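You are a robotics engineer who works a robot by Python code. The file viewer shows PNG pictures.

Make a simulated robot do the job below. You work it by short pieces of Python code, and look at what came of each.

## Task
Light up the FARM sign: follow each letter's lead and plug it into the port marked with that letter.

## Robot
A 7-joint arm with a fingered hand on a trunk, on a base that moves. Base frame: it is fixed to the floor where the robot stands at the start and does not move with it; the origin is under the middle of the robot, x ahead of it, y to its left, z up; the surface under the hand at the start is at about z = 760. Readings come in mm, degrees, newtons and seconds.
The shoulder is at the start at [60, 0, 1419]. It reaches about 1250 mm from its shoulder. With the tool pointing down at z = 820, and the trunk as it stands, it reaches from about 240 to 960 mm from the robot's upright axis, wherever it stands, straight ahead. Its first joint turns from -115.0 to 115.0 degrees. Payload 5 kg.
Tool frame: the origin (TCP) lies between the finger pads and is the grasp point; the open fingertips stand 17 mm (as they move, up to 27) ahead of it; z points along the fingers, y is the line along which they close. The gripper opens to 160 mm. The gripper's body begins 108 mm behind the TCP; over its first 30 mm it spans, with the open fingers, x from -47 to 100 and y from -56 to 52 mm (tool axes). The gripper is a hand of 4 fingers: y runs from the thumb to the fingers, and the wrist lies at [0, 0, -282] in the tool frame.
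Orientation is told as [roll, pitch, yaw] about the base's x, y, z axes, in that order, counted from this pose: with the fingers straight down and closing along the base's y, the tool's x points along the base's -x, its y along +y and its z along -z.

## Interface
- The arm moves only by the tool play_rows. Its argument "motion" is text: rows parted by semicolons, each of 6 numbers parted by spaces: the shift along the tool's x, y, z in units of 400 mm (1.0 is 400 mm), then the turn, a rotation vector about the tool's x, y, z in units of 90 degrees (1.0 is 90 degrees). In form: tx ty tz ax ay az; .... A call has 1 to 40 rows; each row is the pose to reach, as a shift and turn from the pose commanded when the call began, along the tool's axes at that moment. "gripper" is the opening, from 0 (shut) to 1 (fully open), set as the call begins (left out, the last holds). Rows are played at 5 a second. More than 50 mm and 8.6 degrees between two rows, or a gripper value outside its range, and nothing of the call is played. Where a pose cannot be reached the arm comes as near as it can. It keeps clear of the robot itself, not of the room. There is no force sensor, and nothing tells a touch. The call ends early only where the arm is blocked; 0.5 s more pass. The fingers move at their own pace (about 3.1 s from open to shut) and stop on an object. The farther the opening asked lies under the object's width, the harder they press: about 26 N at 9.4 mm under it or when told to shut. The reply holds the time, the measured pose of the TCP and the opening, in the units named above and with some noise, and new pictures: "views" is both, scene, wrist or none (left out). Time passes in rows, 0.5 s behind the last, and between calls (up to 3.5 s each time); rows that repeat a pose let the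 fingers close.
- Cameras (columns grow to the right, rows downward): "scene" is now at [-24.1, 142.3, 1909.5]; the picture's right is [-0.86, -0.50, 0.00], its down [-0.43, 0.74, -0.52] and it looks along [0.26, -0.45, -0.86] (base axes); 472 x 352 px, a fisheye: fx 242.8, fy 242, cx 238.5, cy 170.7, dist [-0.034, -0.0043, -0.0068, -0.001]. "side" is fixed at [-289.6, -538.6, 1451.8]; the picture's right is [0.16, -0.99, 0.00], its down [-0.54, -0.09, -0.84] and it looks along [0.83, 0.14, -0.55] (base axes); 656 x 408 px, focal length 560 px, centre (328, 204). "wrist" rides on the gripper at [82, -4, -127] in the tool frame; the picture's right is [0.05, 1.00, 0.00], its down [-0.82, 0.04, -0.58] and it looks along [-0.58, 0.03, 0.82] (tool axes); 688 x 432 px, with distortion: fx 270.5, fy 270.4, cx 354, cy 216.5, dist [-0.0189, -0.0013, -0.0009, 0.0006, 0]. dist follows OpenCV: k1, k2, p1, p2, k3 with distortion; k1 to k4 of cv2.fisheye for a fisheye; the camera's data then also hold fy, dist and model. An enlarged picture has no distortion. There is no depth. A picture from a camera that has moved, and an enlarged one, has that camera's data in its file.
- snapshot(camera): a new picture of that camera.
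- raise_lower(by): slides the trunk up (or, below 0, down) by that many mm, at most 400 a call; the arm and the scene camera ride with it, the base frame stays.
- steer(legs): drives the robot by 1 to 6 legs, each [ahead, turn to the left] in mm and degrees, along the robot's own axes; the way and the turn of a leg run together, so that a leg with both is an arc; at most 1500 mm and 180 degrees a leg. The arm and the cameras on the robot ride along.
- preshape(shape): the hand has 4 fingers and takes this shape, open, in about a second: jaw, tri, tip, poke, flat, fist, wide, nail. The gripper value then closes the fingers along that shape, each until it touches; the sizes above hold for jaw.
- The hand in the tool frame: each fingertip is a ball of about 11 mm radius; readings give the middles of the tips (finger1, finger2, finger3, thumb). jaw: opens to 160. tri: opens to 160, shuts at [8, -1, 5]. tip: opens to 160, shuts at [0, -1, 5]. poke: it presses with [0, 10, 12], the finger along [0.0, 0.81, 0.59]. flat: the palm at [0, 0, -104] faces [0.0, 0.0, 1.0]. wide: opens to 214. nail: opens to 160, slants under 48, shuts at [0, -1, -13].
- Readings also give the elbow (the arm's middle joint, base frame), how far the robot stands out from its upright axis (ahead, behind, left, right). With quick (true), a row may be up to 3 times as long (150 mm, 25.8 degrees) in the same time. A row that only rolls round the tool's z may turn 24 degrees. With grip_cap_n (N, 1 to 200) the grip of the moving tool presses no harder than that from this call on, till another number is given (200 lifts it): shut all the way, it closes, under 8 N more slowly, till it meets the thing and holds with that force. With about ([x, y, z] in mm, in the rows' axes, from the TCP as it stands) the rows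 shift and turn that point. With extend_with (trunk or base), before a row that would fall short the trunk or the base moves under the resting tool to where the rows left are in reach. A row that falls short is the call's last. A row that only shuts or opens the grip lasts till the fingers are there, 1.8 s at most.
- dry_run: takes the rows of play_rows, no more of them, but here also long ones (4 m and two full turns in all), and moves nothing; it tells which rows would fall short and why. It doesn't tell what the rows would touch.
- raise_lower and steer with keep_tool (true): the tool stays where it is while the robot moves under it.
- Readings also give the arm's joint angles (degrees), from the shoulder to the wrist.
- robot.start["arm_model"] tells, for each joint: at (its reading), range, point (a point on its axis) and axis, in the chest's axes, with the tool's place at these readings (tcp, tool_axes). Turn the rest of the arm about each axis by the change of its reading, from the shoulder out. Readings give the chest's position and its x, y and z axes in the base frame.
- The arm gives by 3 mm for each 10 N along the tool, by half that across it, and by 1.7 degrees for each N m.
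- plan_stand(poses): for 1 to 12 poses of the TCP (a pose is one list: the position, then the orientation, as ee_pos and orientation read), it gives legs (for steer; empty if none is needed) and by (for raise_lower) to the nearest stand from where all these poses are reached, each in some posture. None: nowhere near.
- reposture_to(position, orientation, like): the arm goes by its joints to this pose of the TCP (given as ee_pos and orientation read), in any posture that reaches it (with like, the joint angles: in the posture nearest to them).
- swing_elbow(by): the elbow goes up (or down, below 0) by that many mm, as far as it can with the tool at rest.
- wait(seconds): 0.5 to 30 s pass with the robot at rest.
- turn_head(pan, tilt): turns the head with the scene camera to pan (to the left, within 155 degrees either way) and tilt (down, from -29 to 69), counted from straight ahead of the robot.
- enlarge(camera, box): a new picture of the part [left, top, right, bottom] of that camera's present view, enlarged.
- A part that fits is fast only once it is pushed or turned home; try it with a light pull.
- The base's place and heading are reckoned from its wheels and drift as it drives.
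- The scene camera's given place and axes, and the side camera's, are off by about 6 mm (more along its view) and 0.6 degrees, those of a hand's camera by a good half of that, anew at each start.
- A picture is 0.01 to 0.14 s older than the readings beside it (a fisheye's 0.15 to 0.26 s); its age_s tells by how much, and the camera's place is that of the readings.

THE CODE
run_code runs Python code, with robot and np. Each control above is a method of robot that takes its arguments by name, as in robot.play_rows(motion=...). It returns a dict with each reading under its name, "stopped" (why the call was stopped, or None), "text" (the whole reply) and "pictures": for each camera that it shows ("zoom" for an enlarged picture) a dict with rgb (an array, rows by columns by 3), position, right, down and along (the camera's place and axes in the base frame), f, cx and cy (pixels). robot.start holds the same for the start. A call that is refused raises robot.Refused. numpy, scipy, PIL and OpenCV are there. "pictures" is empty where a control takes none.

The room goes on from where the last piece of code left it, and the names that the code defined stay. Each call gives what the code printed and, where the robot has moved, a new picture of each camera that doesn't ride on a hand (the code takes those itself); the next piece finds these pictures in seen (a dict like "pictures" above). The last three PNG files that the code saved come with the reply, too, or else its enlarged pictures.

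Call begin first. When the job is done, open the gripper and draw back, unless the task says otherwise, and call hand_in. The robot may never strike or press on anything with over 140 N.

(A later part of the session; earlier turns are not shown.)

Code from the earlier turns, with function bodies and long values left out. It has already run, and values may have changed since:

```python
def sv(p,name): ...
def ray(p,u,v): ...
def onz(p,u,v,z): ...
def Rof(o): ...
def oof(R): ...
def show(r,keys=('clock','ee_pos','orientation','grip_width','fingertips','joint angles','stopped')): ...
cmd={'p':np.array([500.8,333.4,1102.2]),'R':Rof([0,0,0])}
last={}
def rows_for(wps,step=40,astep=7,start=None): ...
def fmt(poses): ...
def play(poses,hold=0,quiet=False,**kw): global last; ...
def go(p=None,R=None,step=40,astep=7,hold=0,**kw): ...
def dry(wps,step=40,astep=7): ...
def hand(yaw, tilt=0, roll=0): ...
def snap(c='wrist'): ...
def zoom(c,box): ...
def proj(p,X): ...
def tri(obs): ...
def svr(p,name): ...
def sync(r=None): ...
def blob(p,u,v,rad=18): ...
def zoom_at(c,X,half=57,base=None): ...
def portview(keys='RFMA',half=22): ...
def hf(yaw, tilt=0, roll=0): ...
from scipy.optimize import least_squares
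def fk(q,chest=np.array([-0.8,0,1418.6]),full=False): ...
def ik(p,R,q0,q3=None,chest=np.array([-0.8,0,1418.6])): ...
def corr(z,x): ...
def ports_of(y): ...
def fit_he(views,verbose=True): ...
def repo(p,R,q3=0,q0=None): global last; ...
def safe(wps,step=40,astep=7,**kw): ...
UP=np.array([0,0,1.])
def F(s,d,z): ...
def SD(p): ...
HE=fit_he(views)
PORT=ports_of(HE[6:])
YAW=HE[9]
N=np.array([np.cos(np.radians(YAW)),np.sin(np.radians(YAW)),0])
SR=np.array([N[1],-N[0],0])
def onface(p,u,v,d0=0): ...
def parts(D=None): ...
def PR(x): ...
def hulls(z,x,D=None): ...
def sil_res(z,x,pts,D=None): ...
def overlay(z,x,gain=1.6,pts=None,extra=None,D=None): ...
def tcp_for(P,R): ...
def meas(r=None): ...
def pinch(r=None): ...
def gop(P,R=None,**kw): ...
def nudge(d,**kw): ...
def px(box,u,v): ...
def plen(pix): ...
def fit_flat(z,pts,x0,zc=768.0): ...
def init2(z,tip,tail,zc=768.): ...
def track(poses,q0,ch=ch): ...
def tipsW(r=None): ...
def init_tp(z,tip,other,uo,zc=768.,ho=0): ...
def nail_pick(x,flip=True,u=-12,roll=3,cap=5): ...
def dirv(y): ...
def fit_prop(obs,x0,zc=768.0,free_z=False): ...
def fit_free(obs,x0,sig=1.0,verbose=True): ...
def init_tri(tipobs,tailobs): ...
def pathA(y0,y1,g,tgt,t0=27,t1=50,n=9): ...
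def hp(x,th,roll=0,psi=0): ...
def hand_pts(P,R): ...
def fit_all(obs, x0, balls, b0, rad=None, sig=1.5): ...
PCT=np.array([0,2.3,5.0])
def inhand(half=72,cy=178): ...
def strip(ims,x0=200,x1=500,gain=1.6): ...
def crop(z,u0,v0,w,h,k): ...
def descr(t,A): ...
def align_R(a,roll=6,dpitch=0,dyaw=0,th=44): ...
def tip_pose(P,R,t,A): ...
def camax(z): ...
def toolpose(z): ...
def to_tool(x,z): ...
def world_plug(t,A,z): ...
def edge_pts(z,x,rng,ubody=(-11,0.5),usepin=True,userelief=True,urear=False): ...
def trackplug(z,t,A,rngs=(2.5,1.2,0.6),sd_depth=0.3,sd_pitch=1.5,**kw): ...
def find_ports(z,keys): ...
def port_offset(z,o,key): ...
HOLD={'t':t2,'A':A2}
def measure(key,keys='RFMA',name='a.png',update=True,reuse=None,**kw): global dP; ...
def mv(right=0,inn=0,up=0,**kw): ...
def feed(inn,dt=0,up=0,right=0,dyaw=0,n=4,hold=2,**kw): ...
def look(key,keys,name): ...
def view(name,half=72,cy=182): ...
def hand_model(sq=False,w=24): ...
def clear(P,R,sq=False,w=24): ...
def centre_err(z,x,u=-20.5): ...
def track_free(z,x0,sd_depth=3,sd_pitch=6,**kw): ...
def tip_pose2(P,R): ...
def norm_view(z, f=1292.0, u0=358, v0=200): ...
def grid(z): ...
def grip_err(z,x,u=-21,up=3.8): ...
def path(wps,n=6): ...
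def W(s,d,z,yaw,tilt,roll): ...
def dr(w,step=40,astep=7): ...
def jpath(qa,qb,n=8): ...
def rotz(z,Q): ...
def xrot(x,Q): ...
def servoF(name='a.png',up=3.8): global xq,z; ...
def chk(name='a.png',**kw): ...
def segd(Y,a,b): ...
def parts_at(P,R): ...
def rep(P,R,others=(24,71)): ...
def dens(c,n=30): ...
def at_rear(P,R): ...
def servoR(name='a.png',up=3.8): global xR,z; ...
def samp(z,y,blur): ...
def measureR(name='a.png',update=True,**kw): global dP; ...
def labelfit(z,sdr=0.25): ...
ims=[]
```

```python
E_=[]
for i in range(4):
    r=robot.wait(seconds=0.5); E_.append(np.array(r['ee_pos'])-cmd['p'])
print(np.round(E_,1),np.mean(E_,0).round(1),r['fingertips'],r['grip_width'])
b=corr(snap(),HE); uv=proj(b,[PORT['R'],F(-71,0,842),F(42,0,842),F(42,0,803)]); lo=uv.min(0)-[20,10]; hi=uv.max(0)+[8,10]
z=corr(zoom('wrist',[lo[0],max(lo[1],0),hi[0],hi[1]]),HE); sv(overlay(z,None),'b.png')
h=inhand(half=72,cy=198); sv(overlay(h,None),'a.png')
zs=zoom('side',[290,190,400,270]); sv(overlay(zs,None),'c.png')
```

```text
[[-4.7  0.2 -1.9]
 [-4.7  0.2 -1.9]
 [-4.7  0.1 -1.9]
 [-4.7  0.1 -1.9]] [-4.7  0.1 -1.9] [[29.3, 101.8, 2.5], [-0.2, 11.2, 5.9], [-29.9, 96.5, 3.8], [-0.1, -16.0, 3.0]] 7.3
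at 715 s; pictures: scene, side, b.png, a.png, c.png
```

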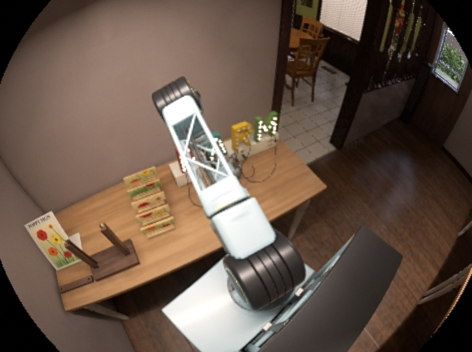

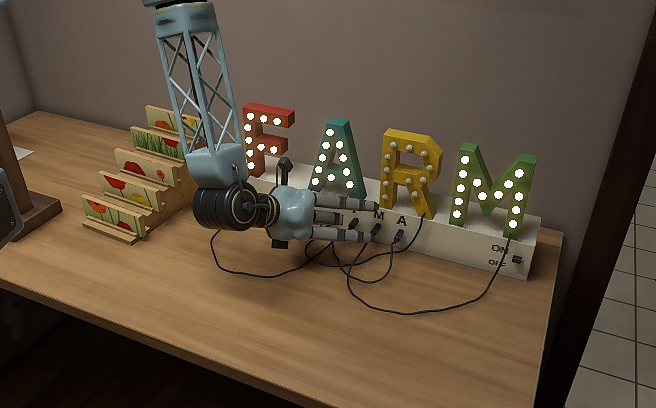

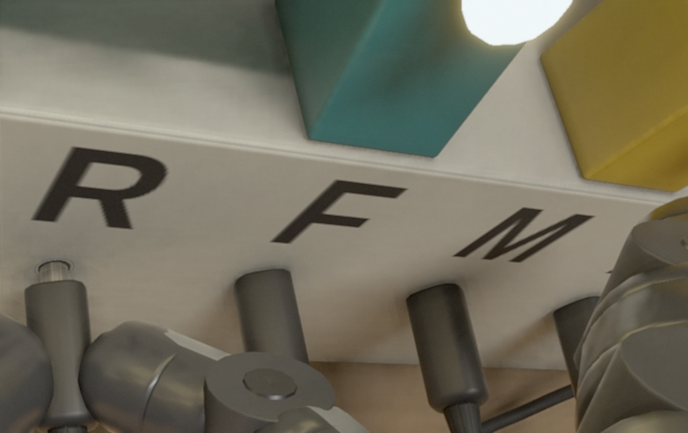

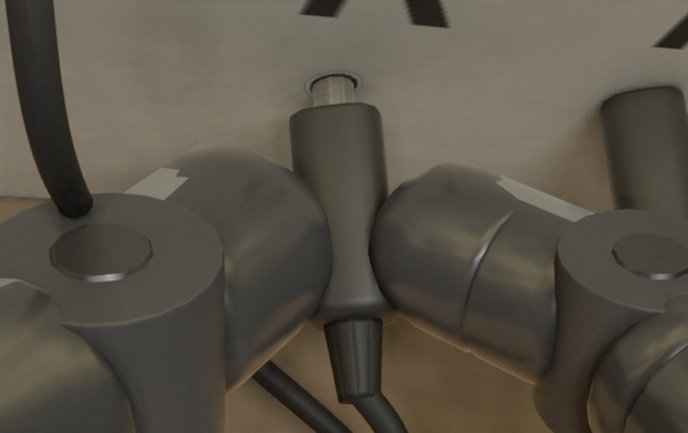

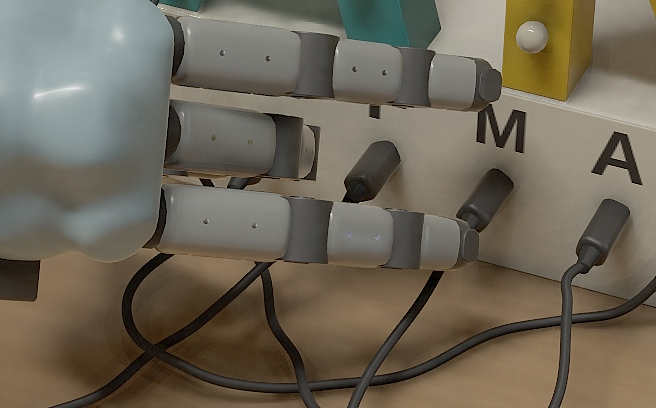

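```python
_fp=find_ports
o_ring=proj(z,h['position']+150*ray(h,333,84.5)[1]/np.linalg.norm(ray(h,333,84.5)[1])+(z['position']-h['position'])); print(o_ring)
find_ports=lambda z,k:{'R':o_ring}
dP,res,im=labelfit(z); find_ports=_fp; print(dP,res)
Pk=PORT['R']+dP+h['position']-z['position']
ph={'b':[(290,122),(294,165),(381,117),(386,170),(335,103),(316,320),(391,318)],'p':[(312,97),(355,95)],'r':[(326,328),(381,326),(338,392),(379,388),(358,403)]}
def xof(y):
    x=np.array([0,0,0,y[0],y[1],y[3]]); x[:3]=Pk-PR(x)[:,0]*y[2]+y[4]*UP+y[5]*SR; return x
s=least_squares(lambda y: np.r_[np.array(sil_res(h,xof(y),ph))/0.12,y[4]/0.6,y[5]/0.3,(y[3]-world_plug(HOLD['t'],HOLD['A'],h)[5])/20],[YAW,0,4,world_plug(HOLD['t'],HOLD['A'],h)[5],0,0],loss='soft_l1')
print(s.x.round(1),s.fun.round(1)); x=xof(s.x); descr(*to_tool(x,h))
p_,R_=toolpose(h); print('ball centre vs port axis', ((p_+R_@(PCT+[1.5,-1.0,-1.3])-Pk)@np.stack([SR,N,UP],1)).round(1))
sv(overlay(h,x,pts=ph,extra=[Pk]),'a.png')
```

```text
[ 53.80604213 267.56268378]
rot [0.15 0.03 0.27]
[ 1.10512192  0.6905462  -3.26198822] [-0.00326316 -0.04206571]
[-14.6   6.8   5.1 -24.1   0.1  -0. ] [ 0.1 -0.7 -0.1 -0.2  0.2 -2.7 -0.1  2.1  0.8  0.3 -0.1 -1.4 -2.9  4.3  0.2 -0.1 -0.1]
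front [ 7.6 -0.5 23.4] tip [14.  -1.5 30.4] theta 47.7 psi 6.3 pinch along/off -19.0 [ 5.1  0.7 -4.5]
ball centre vs port axis [ -2.7 -24.7   5.4]
at 715 s; pictures: a.png
```

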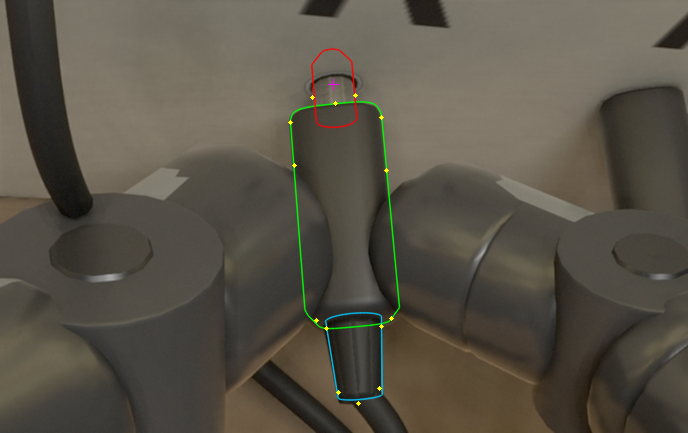

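```python
ims=[view('')]
feed(-2.0,up=1.3,n=3); ims.append(view(''))
feed(0,up=1.4,n=3); ims.append(view(''))
sv(np.hstack(ims),'a.png')
```

```text
t 716.4 pos [639.7, -391.5, 809.0] ori [29.5, 53.3, -179.0] err [-1.7  0.2 -0.8] 0.26 w 7.2 q [14.9, 70.5, -18.9, 120.2, 1.3, -66.1, 91.0]
t 717.5 pos [639.6, -391.1, 811.4] ori [29.5, 53.4, -179.0] err [-1.8  0.6  0.2] 0.17 w 7.2 q [14.9, 70.3, -18.9, 120.3, 1.3, -66.0, 91.0]
at 718 s; pictures: scene, side, a.png
```

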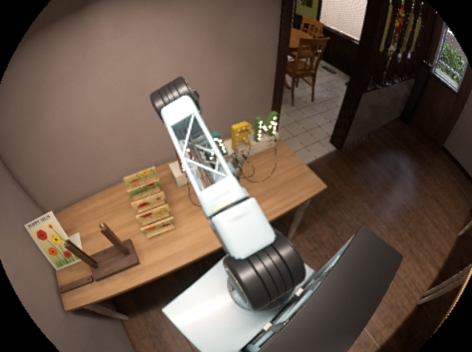

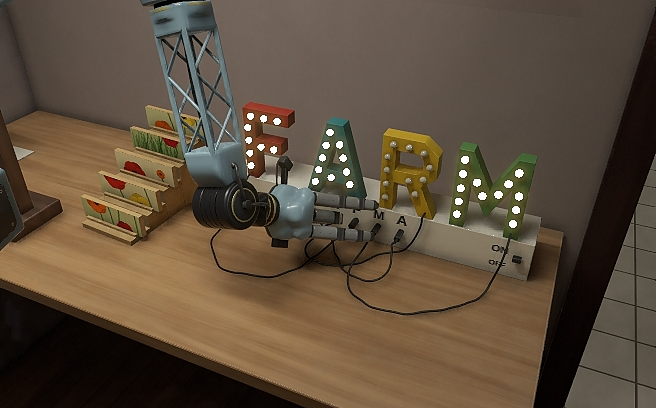

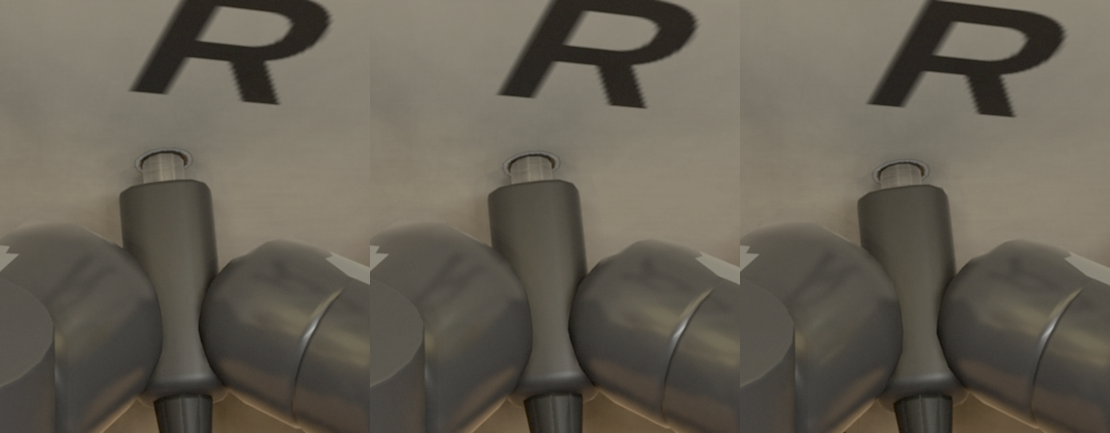

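```python
ims=[]
feed(2.0,up=0.4); ims.append(view(''))
feed(2.0,up=0.2); ims.append(view(''))
sv(np.hstack(ims),'a.png')
```

```text
t 718.8 pos [639.1, -391.1, 810.7] ori [29.5, 53.4, -179.0] err [-4.2  1.2 -0.9] 0.17 w 7.2 q [14.9, 70.2, -18.9, 120.3, 1.2, -65.9, 91.0]
t 720.5 pos [643.6, -391.5, 814.2] ori [29.6, 53.6, -178.8] err [-1.7  1.3  2.4] 0.15 w 0.2 q [14.8, 70.1, -18.9, 120.0, 1.2, -65.8, 91.0]
at 721 s; pictures: scene, side, a.png
```

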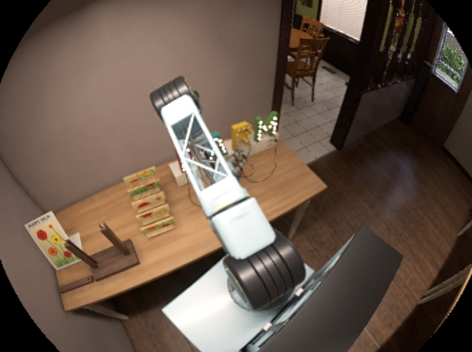

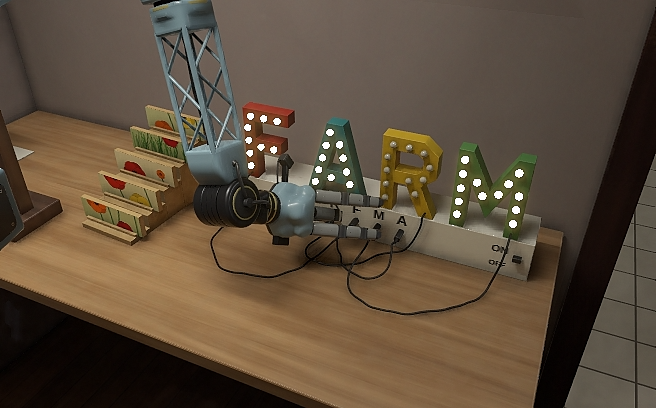

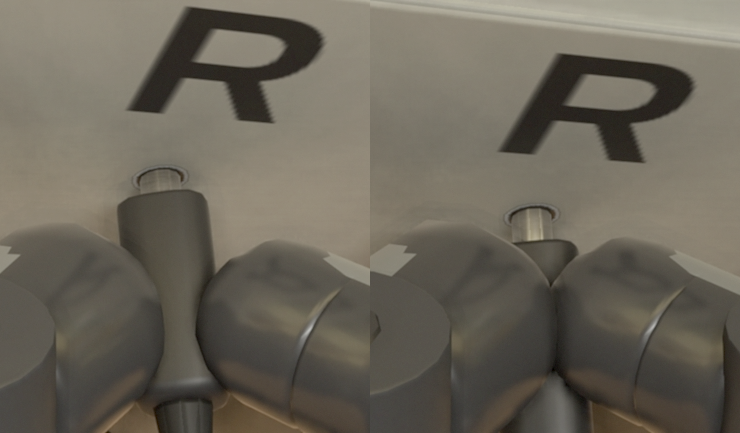

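```python
go(hold=6,gripper=23/160,grip_cap_n=200)
h=inhand(half=80,cy=205); sv(overlay(h,None),'a.png')
```

```text
t 722.7 pos [645.3, -392.9, 811.2] ori [29.5, 53.4, -178.9] err [ 0.  -0.1 -0.6] 0.21 w 23.0 q [14.9, 70.2, -18.9, 119.8, 1.2, -65.6, 91.0]
at 723 s; pictures: scene, side, a.png
```

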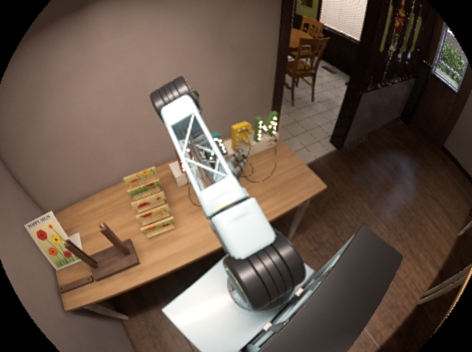

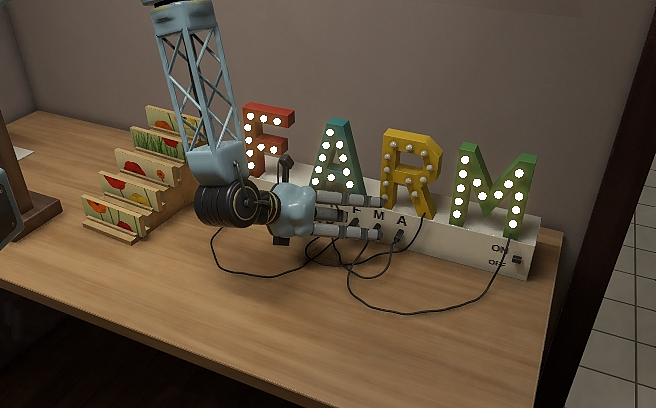

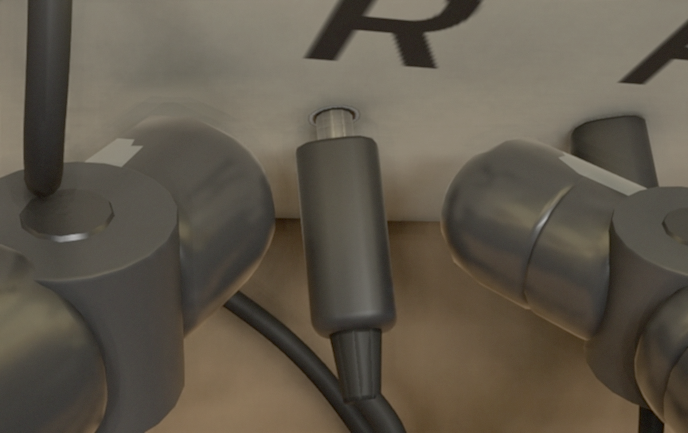

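```python
def port_now(h,ring):
    global find_ports
    b=corr(snap(),HE); uv=proj(b,[PORT['R'],F(-71,0,842),F(42,0,842),F(42,0,803)]); lo=uv.min(0)-[20,10]; hi=uv.max(0)+[8,10]
    z=corr(zoom('wrist',[lo[0],max(lo[1],0),hi[0],hi[1]]),HE)
    d=ray(h,*ring)[1]; o=proj(z,z['position']+150*d/np.linalg.norm(d))
    find_ports=lambda z,k:{'R':o}
    try: dP,res,im=labelfit(z)
    finally: find_ports=_fp
    print('dP',dP.round(1)); return PORT['R']+dP+h['position']-z['position']
Pk=port_now(h,(334.5,116.5))
ph={'b':[(298,155),(304,235),(311,315),(378,150),(387,235),(396,315),(335,138)],'p':[(315,128),(353,127)],'r':[(331,338),(382,334),(344,392),(379,389),(362,401)]}
r0=-24
s=least_squares(lambda y: np.r_[np.array(sil_res(h,xof(y),ph))/0.12,y[4]/0.6,y[5]/0.3,(y[3]-r0)/40],[YAW,5,5,r0,0,0],loss='soft_l1')
print(s.x.round(1),s.fun.round(1)); xR=xof(s.x)
x2,pts=track_free(h,xR,ubody=(-24,0.5),sd_pitch=3,usepin=False,sd_depth=1.5); print(xR.round(1),x2.round(1))
e=grip_err(h,xR,up=3.3); e=grip_err(h,x2,up=3.3); print(e)
sv(np.hstack([overlay(h,xR,pts=ph,extra=[Pk])[:,150:550],overlay(h,x2,pts=pts)[:,150:550]]),'a.png')
```

```text
rot [-0.05  0.05  0.32]
dP [ 0.3 -0.4 -2.2]
[-14.3   5.1   5.7 -21.8  -0.1  -0.1] [-1.3  0.4  0.8  0.3 -0.2  0.3 -0.1  2.4  0.1  0.6  2.  -3.6 -3.5 -0.1 -0.2 -0.2  0.1]
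n 92 med res 0.05415709447626767
[ 659.7 -400.8  800.4  -14.3    5.1  -21.8] [ 659.7 -400.6  800.6  -14.4    4.8  -23.3]
pinch vs plug: along -12.6  toolY 1.3  up 12.5
front [ 0.3 -0.1 20.7] tip [ 6.4 -1.3 27.9] theta 49.7 psi 7.1 pinch along/off -12.4 [ 7.6  0.9 -6.3]
pinch vs plug: along -12.6  toolY 1.4  up 12.2
front [ 0.5 -0.2 20.5] tip [ 6.6 -1.4 27.7] theta 50.0 psi 7.1 pinch along/off -12.4 [ 7.4  1.  -6.1]
[-7.70600292  0.57288848 -9.55444455]
at 723 s; pictures: a.png
```

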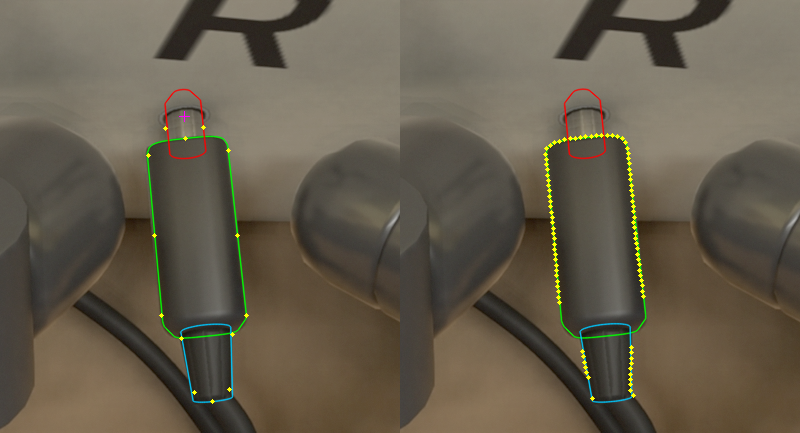

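```python
xR=x2.copy()
def rep2(t,R,sq=True,w=9):
    for n,X in hand_model(sq,w).items():
        Y=np.array([SD(v) for v in X@R.T+t]); print(' ',n,[(s_,float(round(segd(Y,[s_,0,803],[s_,27,803])-6,1)),float(round(segd(Y,[s_,27,803],[s_,70,795])-2.5,1))) for s_ in (-24,24,71)],'box',np.maximum(Y[:,1],Y[:,2]-846).min().round(1))
print('now'); rep2(cmd['p'],cmd['R'],False,23)
for th,roll,psi in [(54,17,4),(54,21,4),(50,21,4)]:
    R=hp([0,0,0,YAW,0,0],th,roll,psi); print(th,roll,psi,oof(R)); rep2(PORT['R']-19*N+2*UP-R@PCT,R)
RN=hp([0,0,0,YAW,0,0],53,20,4)
P_=cmd['p']+cmd['R']@PCT+e*np.array([1,1,0.5])
gop(P_,RN,step=3,astep=1.5,hold=3)
def servoP(name='a.png',up=3.2,u=-21,ty=0.8):
    global xR,z
    z=inhand(half=76,cy=200)
    xR,pts=track_free(z,xR,ubody=(-17,0.5),sd_pitch=1.0,usepin=False,sd_depth=1.5); print(xR.round(1))
    e=grip_err(z,xR,u=u,up=up)+toolpose(z)[1][:,1]*ty; print('move',e.round(1))
    sv(np.hstack([overlay(z,None)[:,150:550],overlay(z,xR,pts=pts)[:,150:550]]),name); return e
e=servoP()
```

```text
now
  thumb [(-24, 51.3, 55.8), (24, 99.3, 103.4), (71, 146.3, 150.3)] box 2.0
  f2 [(-24, 11.5, 14.3), (24, 44.0, 46.8), (71, 87.9, 90.8)] box 9.1
  idleR [(-24, 56.1, 35.5), (24, 35.5, 22.9), (71, 39.1, 31.5)] box 55.6
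  idleF [(-24, 66.8, 70.2), (24, 60.5, 64.0), (71, 69.3, 72.8)] box 25.6
54 17 4 [  27.48074997   50.68431588 -177.59633719]
  thumb [(-24, 44.9, 48.9), (24, 92.9, 96.7), (71, 139.9, 143.6)] box 5.8
  f2 [(-24, 8.1, 10.5), (24, 46.5, 49.2), (71, 91.7, 94.0)] box 8.7
  idleR [(-24, 34.7, 24.2), (24, 5.0, -0.0), (71, 32.1, 32.7)] box 35.5
  idleF [(-24, 47.4, 50.9), (24, 40.0, 45.9), (71, 62.3, 67.5)] box 4.6
54 21 4 [  33.14728819   49.05005406 -173.26206435]
  thumb [(-24, 44.6, 48.5), (24, 92.5, 96.3), (71, 139.5, 143.2)] box 5.9
  f2 [(-24, 10.4, 13.3), (24, 48.4, 51.3), (71, 93.2, 96.3)] box 8.7
  idleR [(-24, 36.8, 27.2), (24, 8.9, 6.6), (71, 34.5, 35.8)] box 35.5
  idleF [(-24, 50.7, 54.2), (24, 46.5, 52.2), (71, 69.3, 74.4)] box 8.3
50 21 4 [  30.84507561   45.6566492  -176.39027375]
  thumb [(-24, 44.6, 48.6), (24, 92.6, 96.4), (71, 139.5, 143.3)] box 6.1
  f2 [(-24, 11.4, 14.2), (24, 49.2, 52.1), (71, 93.9, 97.1)] box 8.7
  idleR [(-24, 37.6, 29.8), (24, 10.8, 8.1), (71, 36.1, 37.2)] box 37.0
  idleF [(-24, 51.0, 54.5), (24, 45.3, 51.6), (71, 68.0, 73.7)] box 7.2
t 724.2 pos [636.6, -392.1, 807.7] ori [30.8, 48.8, -175.1] err [-0.9  0.2  0.6] 0.41 w 22.9 q [14.1, 69.7, -20.4, 120.2, -1.2, -62.4, 88.8]
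n 75 med res 0.030368840507883365
[ 660.6 -401.4  801.9  -14.6    4.8  -25.7]
pinch vs plug: along -20.5  toolY 1.1  up 6.5
front [11.2  0.6 22.6] tip [17.6  0.1 29.5] theta 46.9 psi 3.0 pinch along/off -20.5 [ 2.8  0.6 -2.6]
move [-0.4 -0.8 -3.2]
at 724 s; pictures: scene, side, a.png
```

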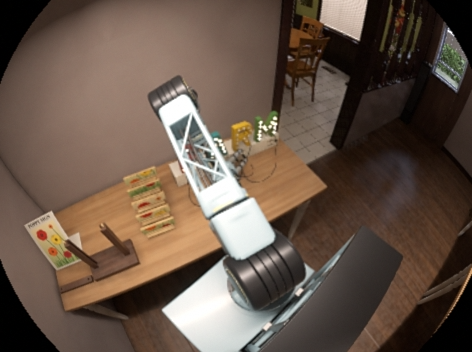

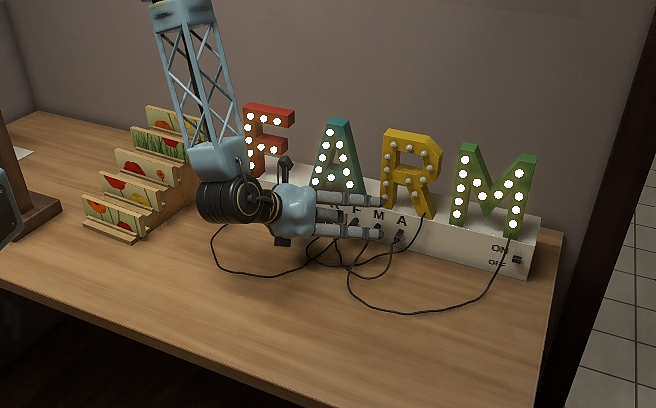

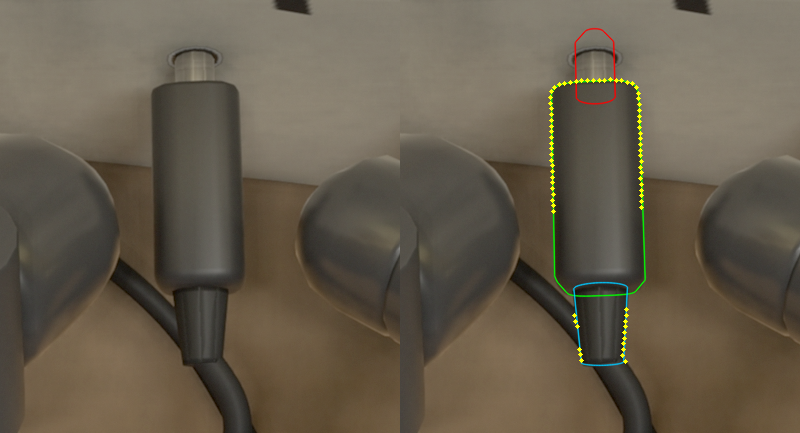

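```python
nudge(e,step=2,hold=4); e=servoP()
```

```text
t 725.5 pos [636.6, -392.5, 804.4] ori [30.8, 48.8, -175.1] err [-0.5  0.6  0.5] 0.41 w 22.9 q [14.3, 70.0, -20.3, 120.0, -1.2, -62.5, 88.8]
n 74 med res 0.019810536542074823
[ 660.8 -400.3  801.3  -14.6    4.8  -25.5]
pinch vs plug: along -20.6  toolY 1.2  up 3.4
front [13.4  0.5 20.5] tip [19.9  0.  27.4] theta 46.9 psi 3.0 pinch along/off -20.6 [ 0.6  0.7 -0.5]
move [-0.3  0.4 -0.3]
at 726 s; pictures: scene, side, a.png
```

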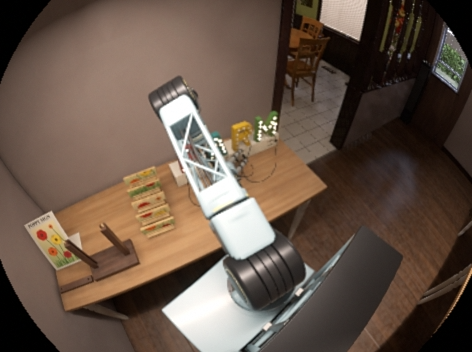

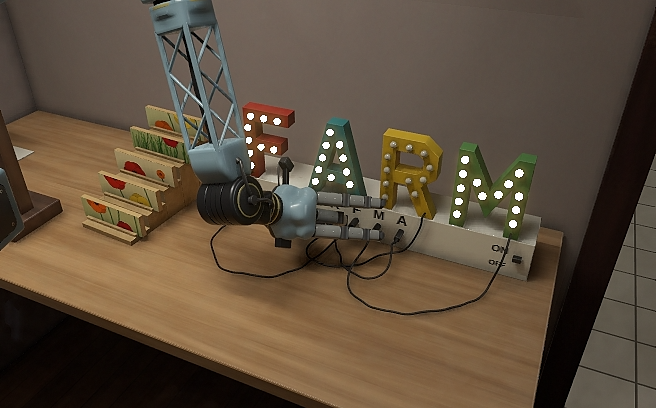

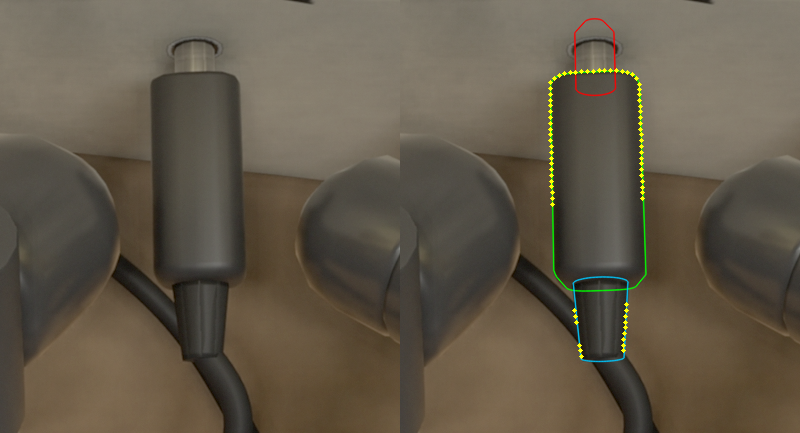

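```python
nudge(e+np.array([0,0,-0.8]),step=2,hold=4); e=servoP(up=2.6)
go(hold=7,gripper=0,grip_cap_n=5); e=servoP('b.png',up=2.6); print(last['fingertips'])
```

```text
t 726.6 pos [636.5, -392.8, 803.3] ori [30.8, 48.8, -175.1] err [-0.3 -0.1  0.5] 0.41 w 22.9 q [14.3, 70.1, -20.3, 119.9, -1.2, -62.5, 88.8]
n 76 med res 0.017871383048988193
[ 659.9 -398.9  800.9  -14.6    4.8  -26.1]
pinch vs plug: along -20.8  toolY 0.8  up 2.6
front [14.1  0.9 20.1] tip [20.6  0.5 27. ] theta 46.9 psi 3.0 pinch along/off -20.7 [-0.   0.3  0. ]
move [-0.3  0.  -0. ]
t 729.2 pos [636.8, -392.8, 803.3] ori [30.8, 48.8, -175.1] err [ 0.  -0.1  0.5] 0.41 w 9.9 q [14.3, 70.1, -20.3, 119.9, -1.2, -62.5, 88.8]
n 72 med res 0.020845610964456234
[ 659.9 -399.   801.3  -13.5    4.7  -26.6]
pinch vs plug: along -20.5  toolY 0.1  up 2.4
front [14.2  1.3 19.7] tip [20.7  0.6 26.6] theta 46.7 psi 4.0 pinch along/off -20.5 [-0.2 -0.4  0.1]
move [-0.7 -0.4  0.4]
[[29.6, 100.4, 2.1], [-0.1, 14.4, 5.9], [-29.6, 101.0, 1.9], [-0.7, -16.9, 3.8]]
at 729 s; pictures: scene, side, a.png, b.png
```

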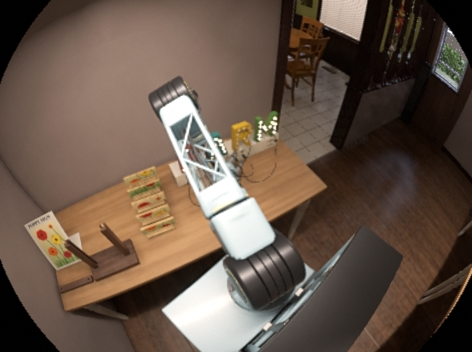

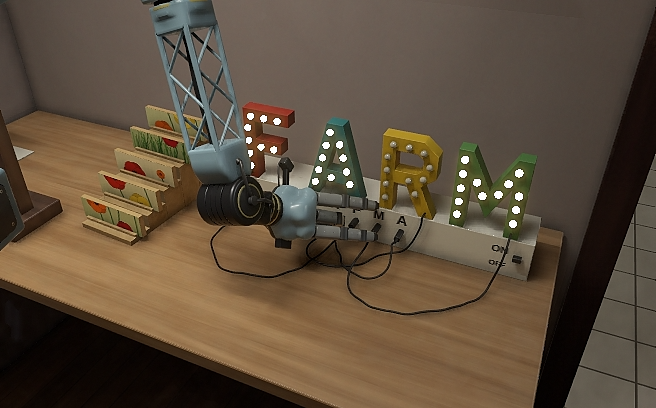

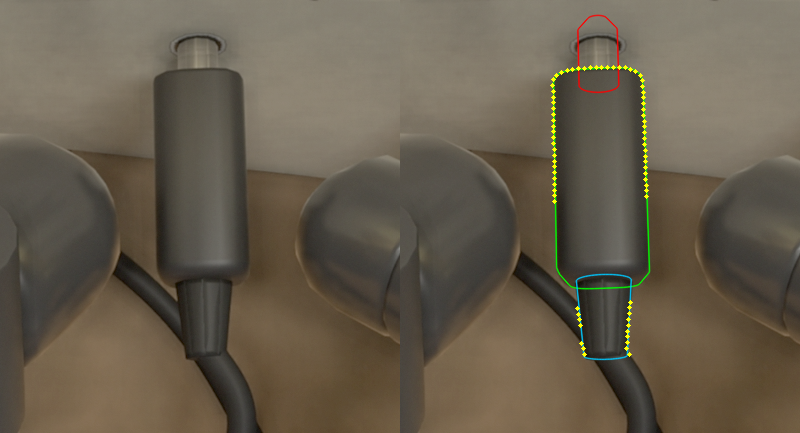

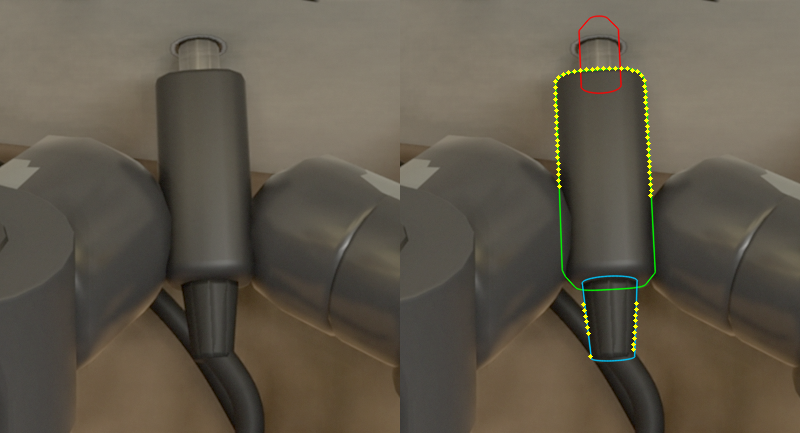

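```python
ims=[]
feed(0.8,up=2.2,right=-0.8,dt=-2,grip_cap_n=8); ims.append(view(''))
feed(2.5,grip_cap_n=13); ims.append(view(''))
feed(2.5,grip_cap_n=17); ims.append(view(''))
sv(np.hstack(ims),'a.png')
```

```text
t 730.5 pos [637.0, -391.4, 804.3] ori [30.2, 47.1, -176.7] err [-0.9  0.8 -0.8] 0.29 w 9.3 q [13.7, 69.1, -20.3, 120.0, -0.4, -59.5, 88.5]
t 731.8 pos [637.5, -391.6, 804.8] ori [30.2, 47.1, -176.7] err [-2.8  1.2 -0.3] 0.29 w 9.1 q [13.7, 69.0, -20.3, 119.9, -0.4, -59.3, 88.4]
t 733.1 pos [639.6, -393.7, 805.1] ori [30.1, 46.9, -176.8] err [-3.1 -0.2 -0. ] 0.23 w 8.8 q [13.7, 68.9, -20.3, 119.8, -0.4, -58.9, 88.4]
at 733 s; pictures: scene, side, a.png
```

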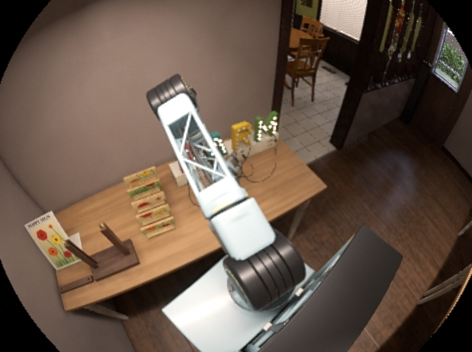

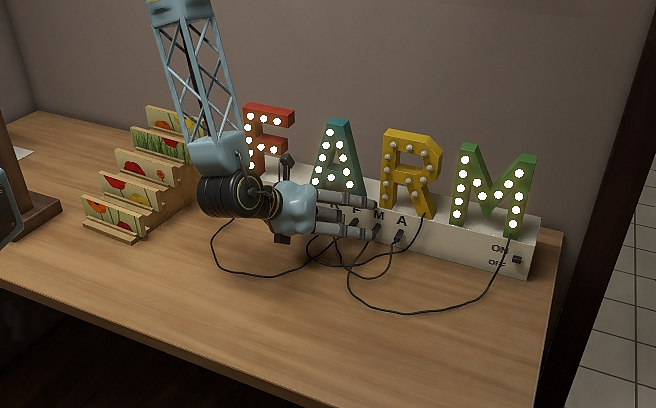

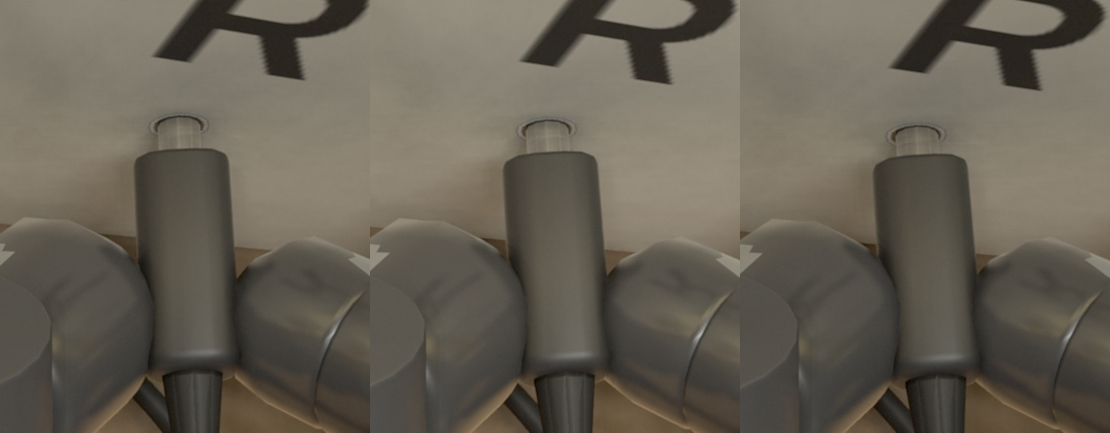

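```python
ims=[]
feed(1.8,grip_cap_n=19); ims.append(view(''))
feed(1.8); ims.append(view(''))
sv(np.hstack(ims),'a.png')
```

```text
t 734.4 pos [639.7, -393.6, 806.0] ori [30.1, 46.9, -176.9] err [-4.7  0.4  0.9] 0.32 w 8.7 q [13.7, 68.9, -20.2, 119.6, -0.4, -58.7, 88.4]
t 735.7 pos [642.6, -392.9, 804.7] ori [30.2, 46.9, -176.8] err [-3.5  1.6 -0.4] 0.31 w 8.7 q [13.6, 69.0, -20.2, 119.3, -0.2, -58.5, 88.3]
at 736 s; pictures: scene, side, a.png
```

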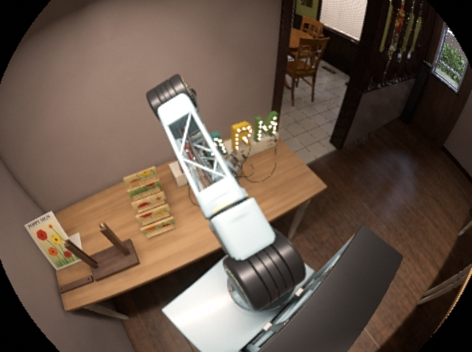

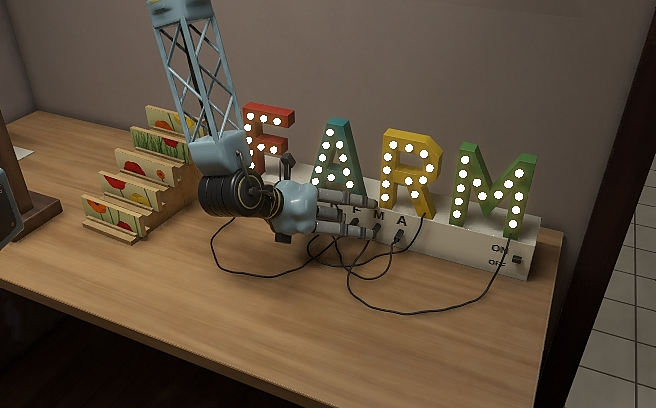

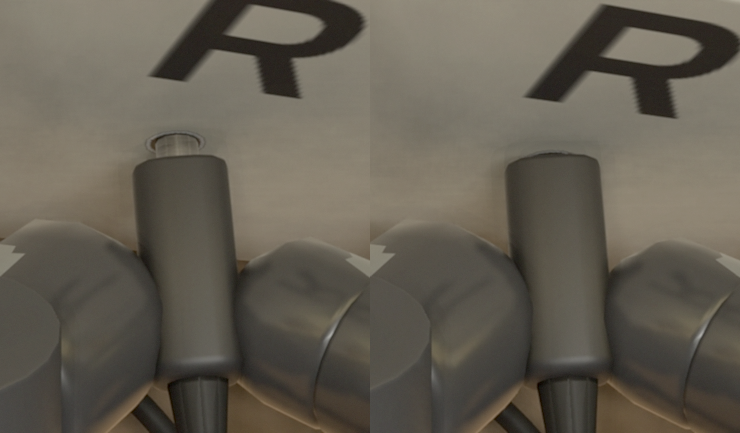

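```python
ims=[]
feed(2.0); ims.append(view(''))
feed(1.5); ims.append(view(''))
sv(np.hstack(ims),'a.png')
```

```text
t 737.0 pos [644.0, -393.0, 804.2] ori [30.2, 46.9, -176.9] err [-4.1  2.  -0.9] 0.41 w 8.7 q [13.6, 68.9, -20.2, 119.1, -0.2, -58.2, 88.3]
t 738.3 pos [644.5, -392.6, 804.7] ori [30.1, 46.8, -176.9] err [-5.   2.8 -0.4] 0.34 w 8.7 q [13.6, 68.8, -20.1, 119.1, -0.1, -58.0, 88.2]
at 738 s; pictures: scene, side, a.png
```

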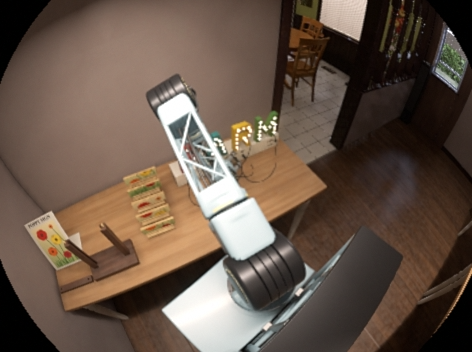

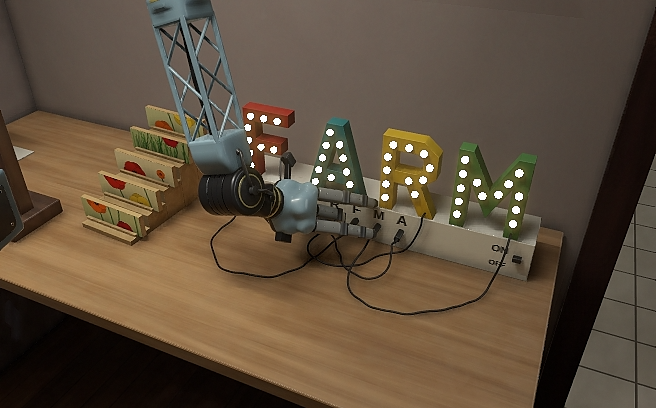

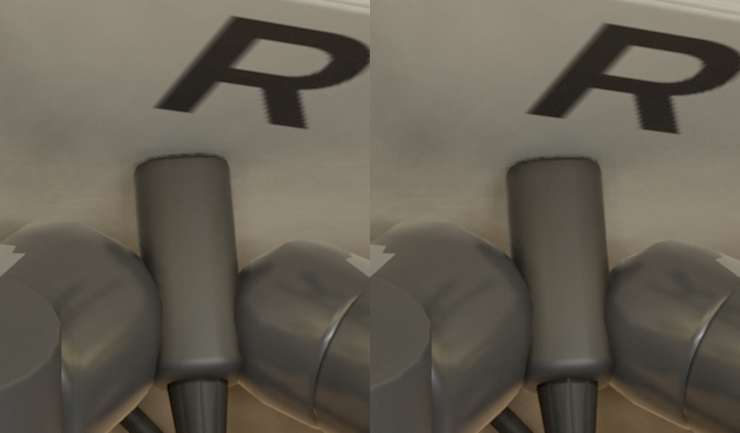

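```python
ims=[]
feed(1.0); ims.append(view(''))
feed(-5.2,n=3)
go(hold=6,gripper=21/160); ims.append(view(''))
mv(-2,-9,10,step=5); ims.append(view(''))
sv(np.hstack(ims),'a.png'); sv(snap(),'b.png')
```

```text
t 739.6 pos [644.5, -393.5, 805.6] ori [30.0, 46.7, -177.0] err [-6.   2.2  0.5] 0.41 w 8.7 q [13.6, 68.8, -20.1, 119.1, -0.2, -57.8, 88.2]
t 740.7 pos [642.9, -392.5, 805.7] ori [30.2, 47.0, -176.6] err [-2.6  1.8  0.6] 0.17 w 8.7 q [13.8, 68.9, -20.1, 119.2, -0.3, -58.5, 88.2]
t 742.9 pos [645.6, -394.0, 805.0] ori [30.3, 47.1, -176.7] err [ 0.1  0.3 -0.1] 0.37 w 21.7 q [13.8, 68.9, -20.1, 119.1, -0.3, -58.5, 88.2]
t 744.0 pos [637.6, -389.8, 815.5] ori [30.3, 47.1, -176.7] err [0.3 0.1 0.4] 0.37 w 20.9 q [13.3, 67.8, -20.6, 121.0, -0.6, -59.2, 88.5]
at 744 s; pictures: scene, side, a.png, b.png
```

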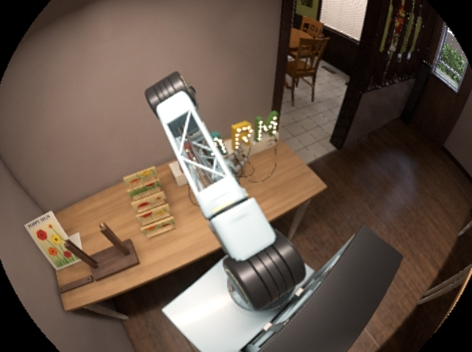

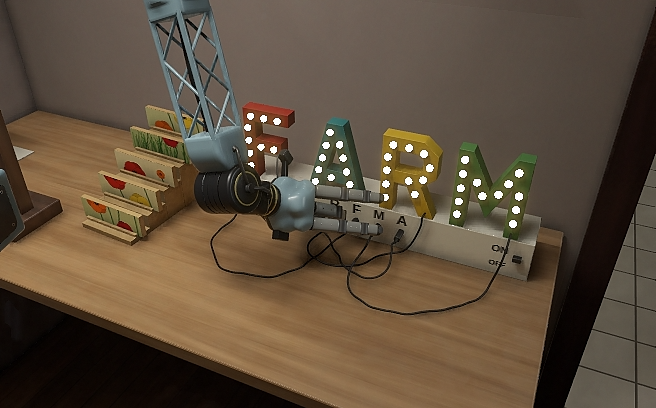

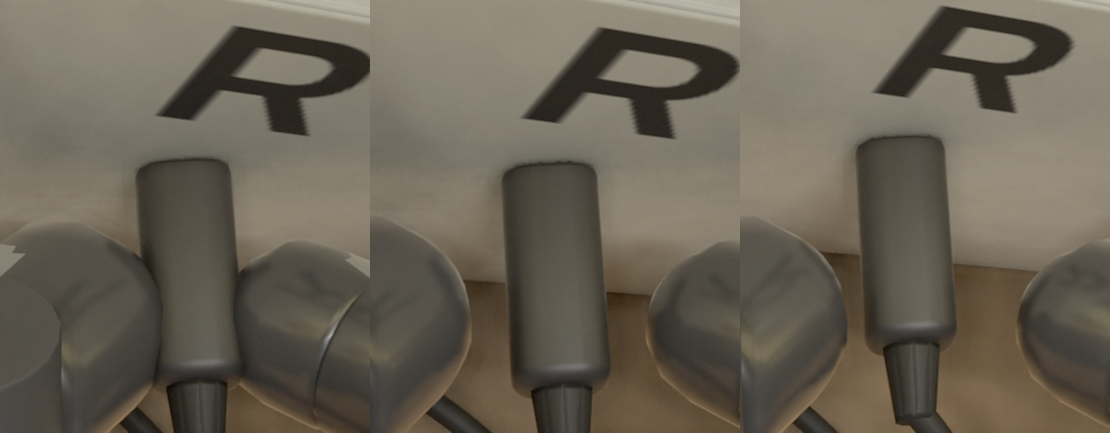

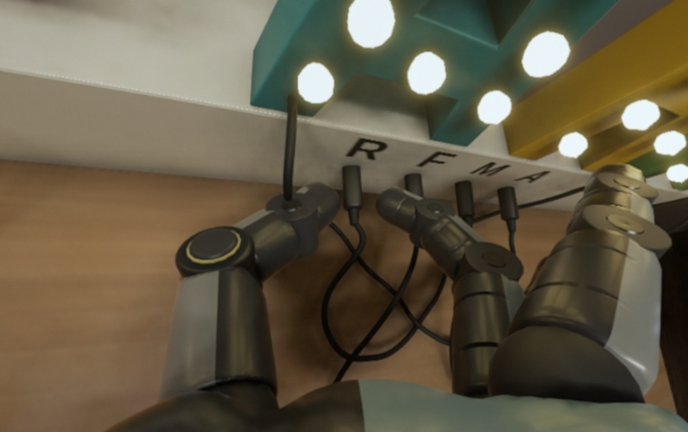

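```python
mv(-2,-20,14,step=8); sv(snap(),'a.png')
mv(-4,-30,30,step=12); sv(snap(),'b.png')
```

```text
t 745.2 pos [618.0, -381.9, 831.0] ori [30.1, 47.2, -176.7] err [-0.6  0.8  1.9] 0.32 w 20.9 q [13.3, 66.0, -20.7, 124.5, -1.1, -61.1, 88.3]
t 746.4 pos [589.3, -369.6, 858.0] ori [30.1, 47.1, -176.8] err [-1.5  1.2 -1.1] 0.29 w 20.9 q [12.9, 62.9, -21.7, 130.1, -2.2, -63.6, 88.4]
at 746 s; pictures: scene, side, a.png, b.png
```

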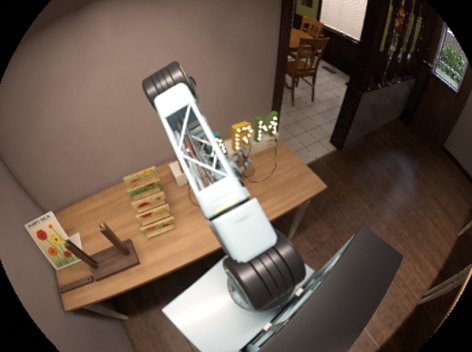

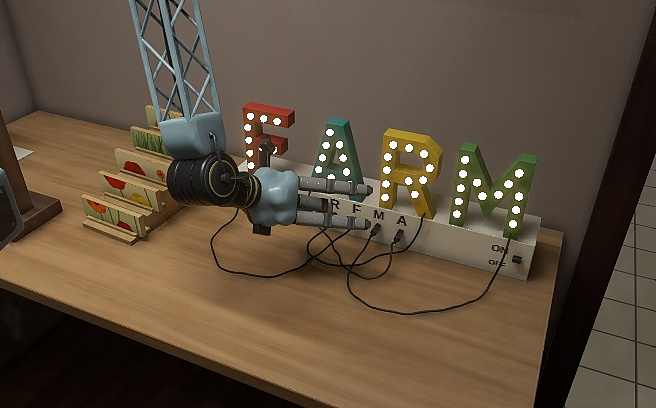

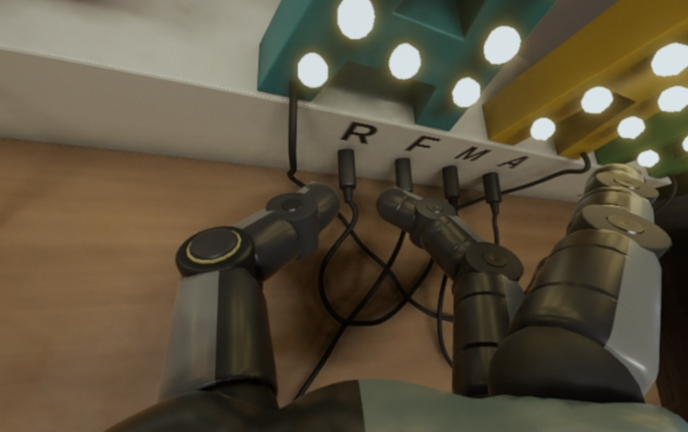

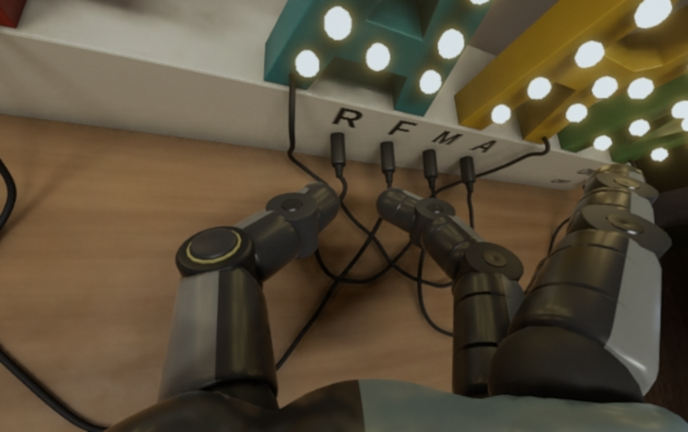

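```python
b=corr(snap(),HE); zc=zoom_at('wrist',[PORT['R']-25*N,PORT['A']-25*N,PORT['R']+UP*35,PORT['A']+UP*35],half=22,base=b); sv(overlay(zc,None),'a.png')
mv(0,-50,60)
safe([(F(40,330,1000),hf(-15,25,0))],hold=2)
safe([(F(230,450,1050),hf(-40,10,0))],hold=10,gripper=1.0,grip_cap_n=200)
r=robot.wait(seconds=8)
sv(overlay(zoom('side',[200,90,570,330]),None,gain=1.2),'b.png')
sv(overlay(zoom('side',[305,190,435,270]),None,gain=1.2),'c.png')
```

```text
t 747.3 pos [541.7, -354.6, 916.9] ori [30.1, 47.1, -176.8] err [-0.9  2.8 -2.2] 0.29 w 20.9 q [13.0, 55.8, -24.0, 139.6, -5.6, -66.5, 87.8]
t 749.3 pos [317.2, -420.0, 999.7] ori [-0.1, 25.0, 164.9] err [ 0.1  0.7 -0.3] 0.11 w 21.0 q [41.3, 31.0, -31.9, 139.6, -84.0, -35.5, 126.2]
t 752.6 pos [149.9, -572.3, 1047.8] ori [0.0, 10.0, 139.8] err [-0.7 -0.7 -2.2] 0.2 w 160.3 q [40.7, 39.7, -54.7, 121.5, -117.3, -44.5, 172.9]
at 761 s; pictures: scene, side, a.png, b.png, c.png
```

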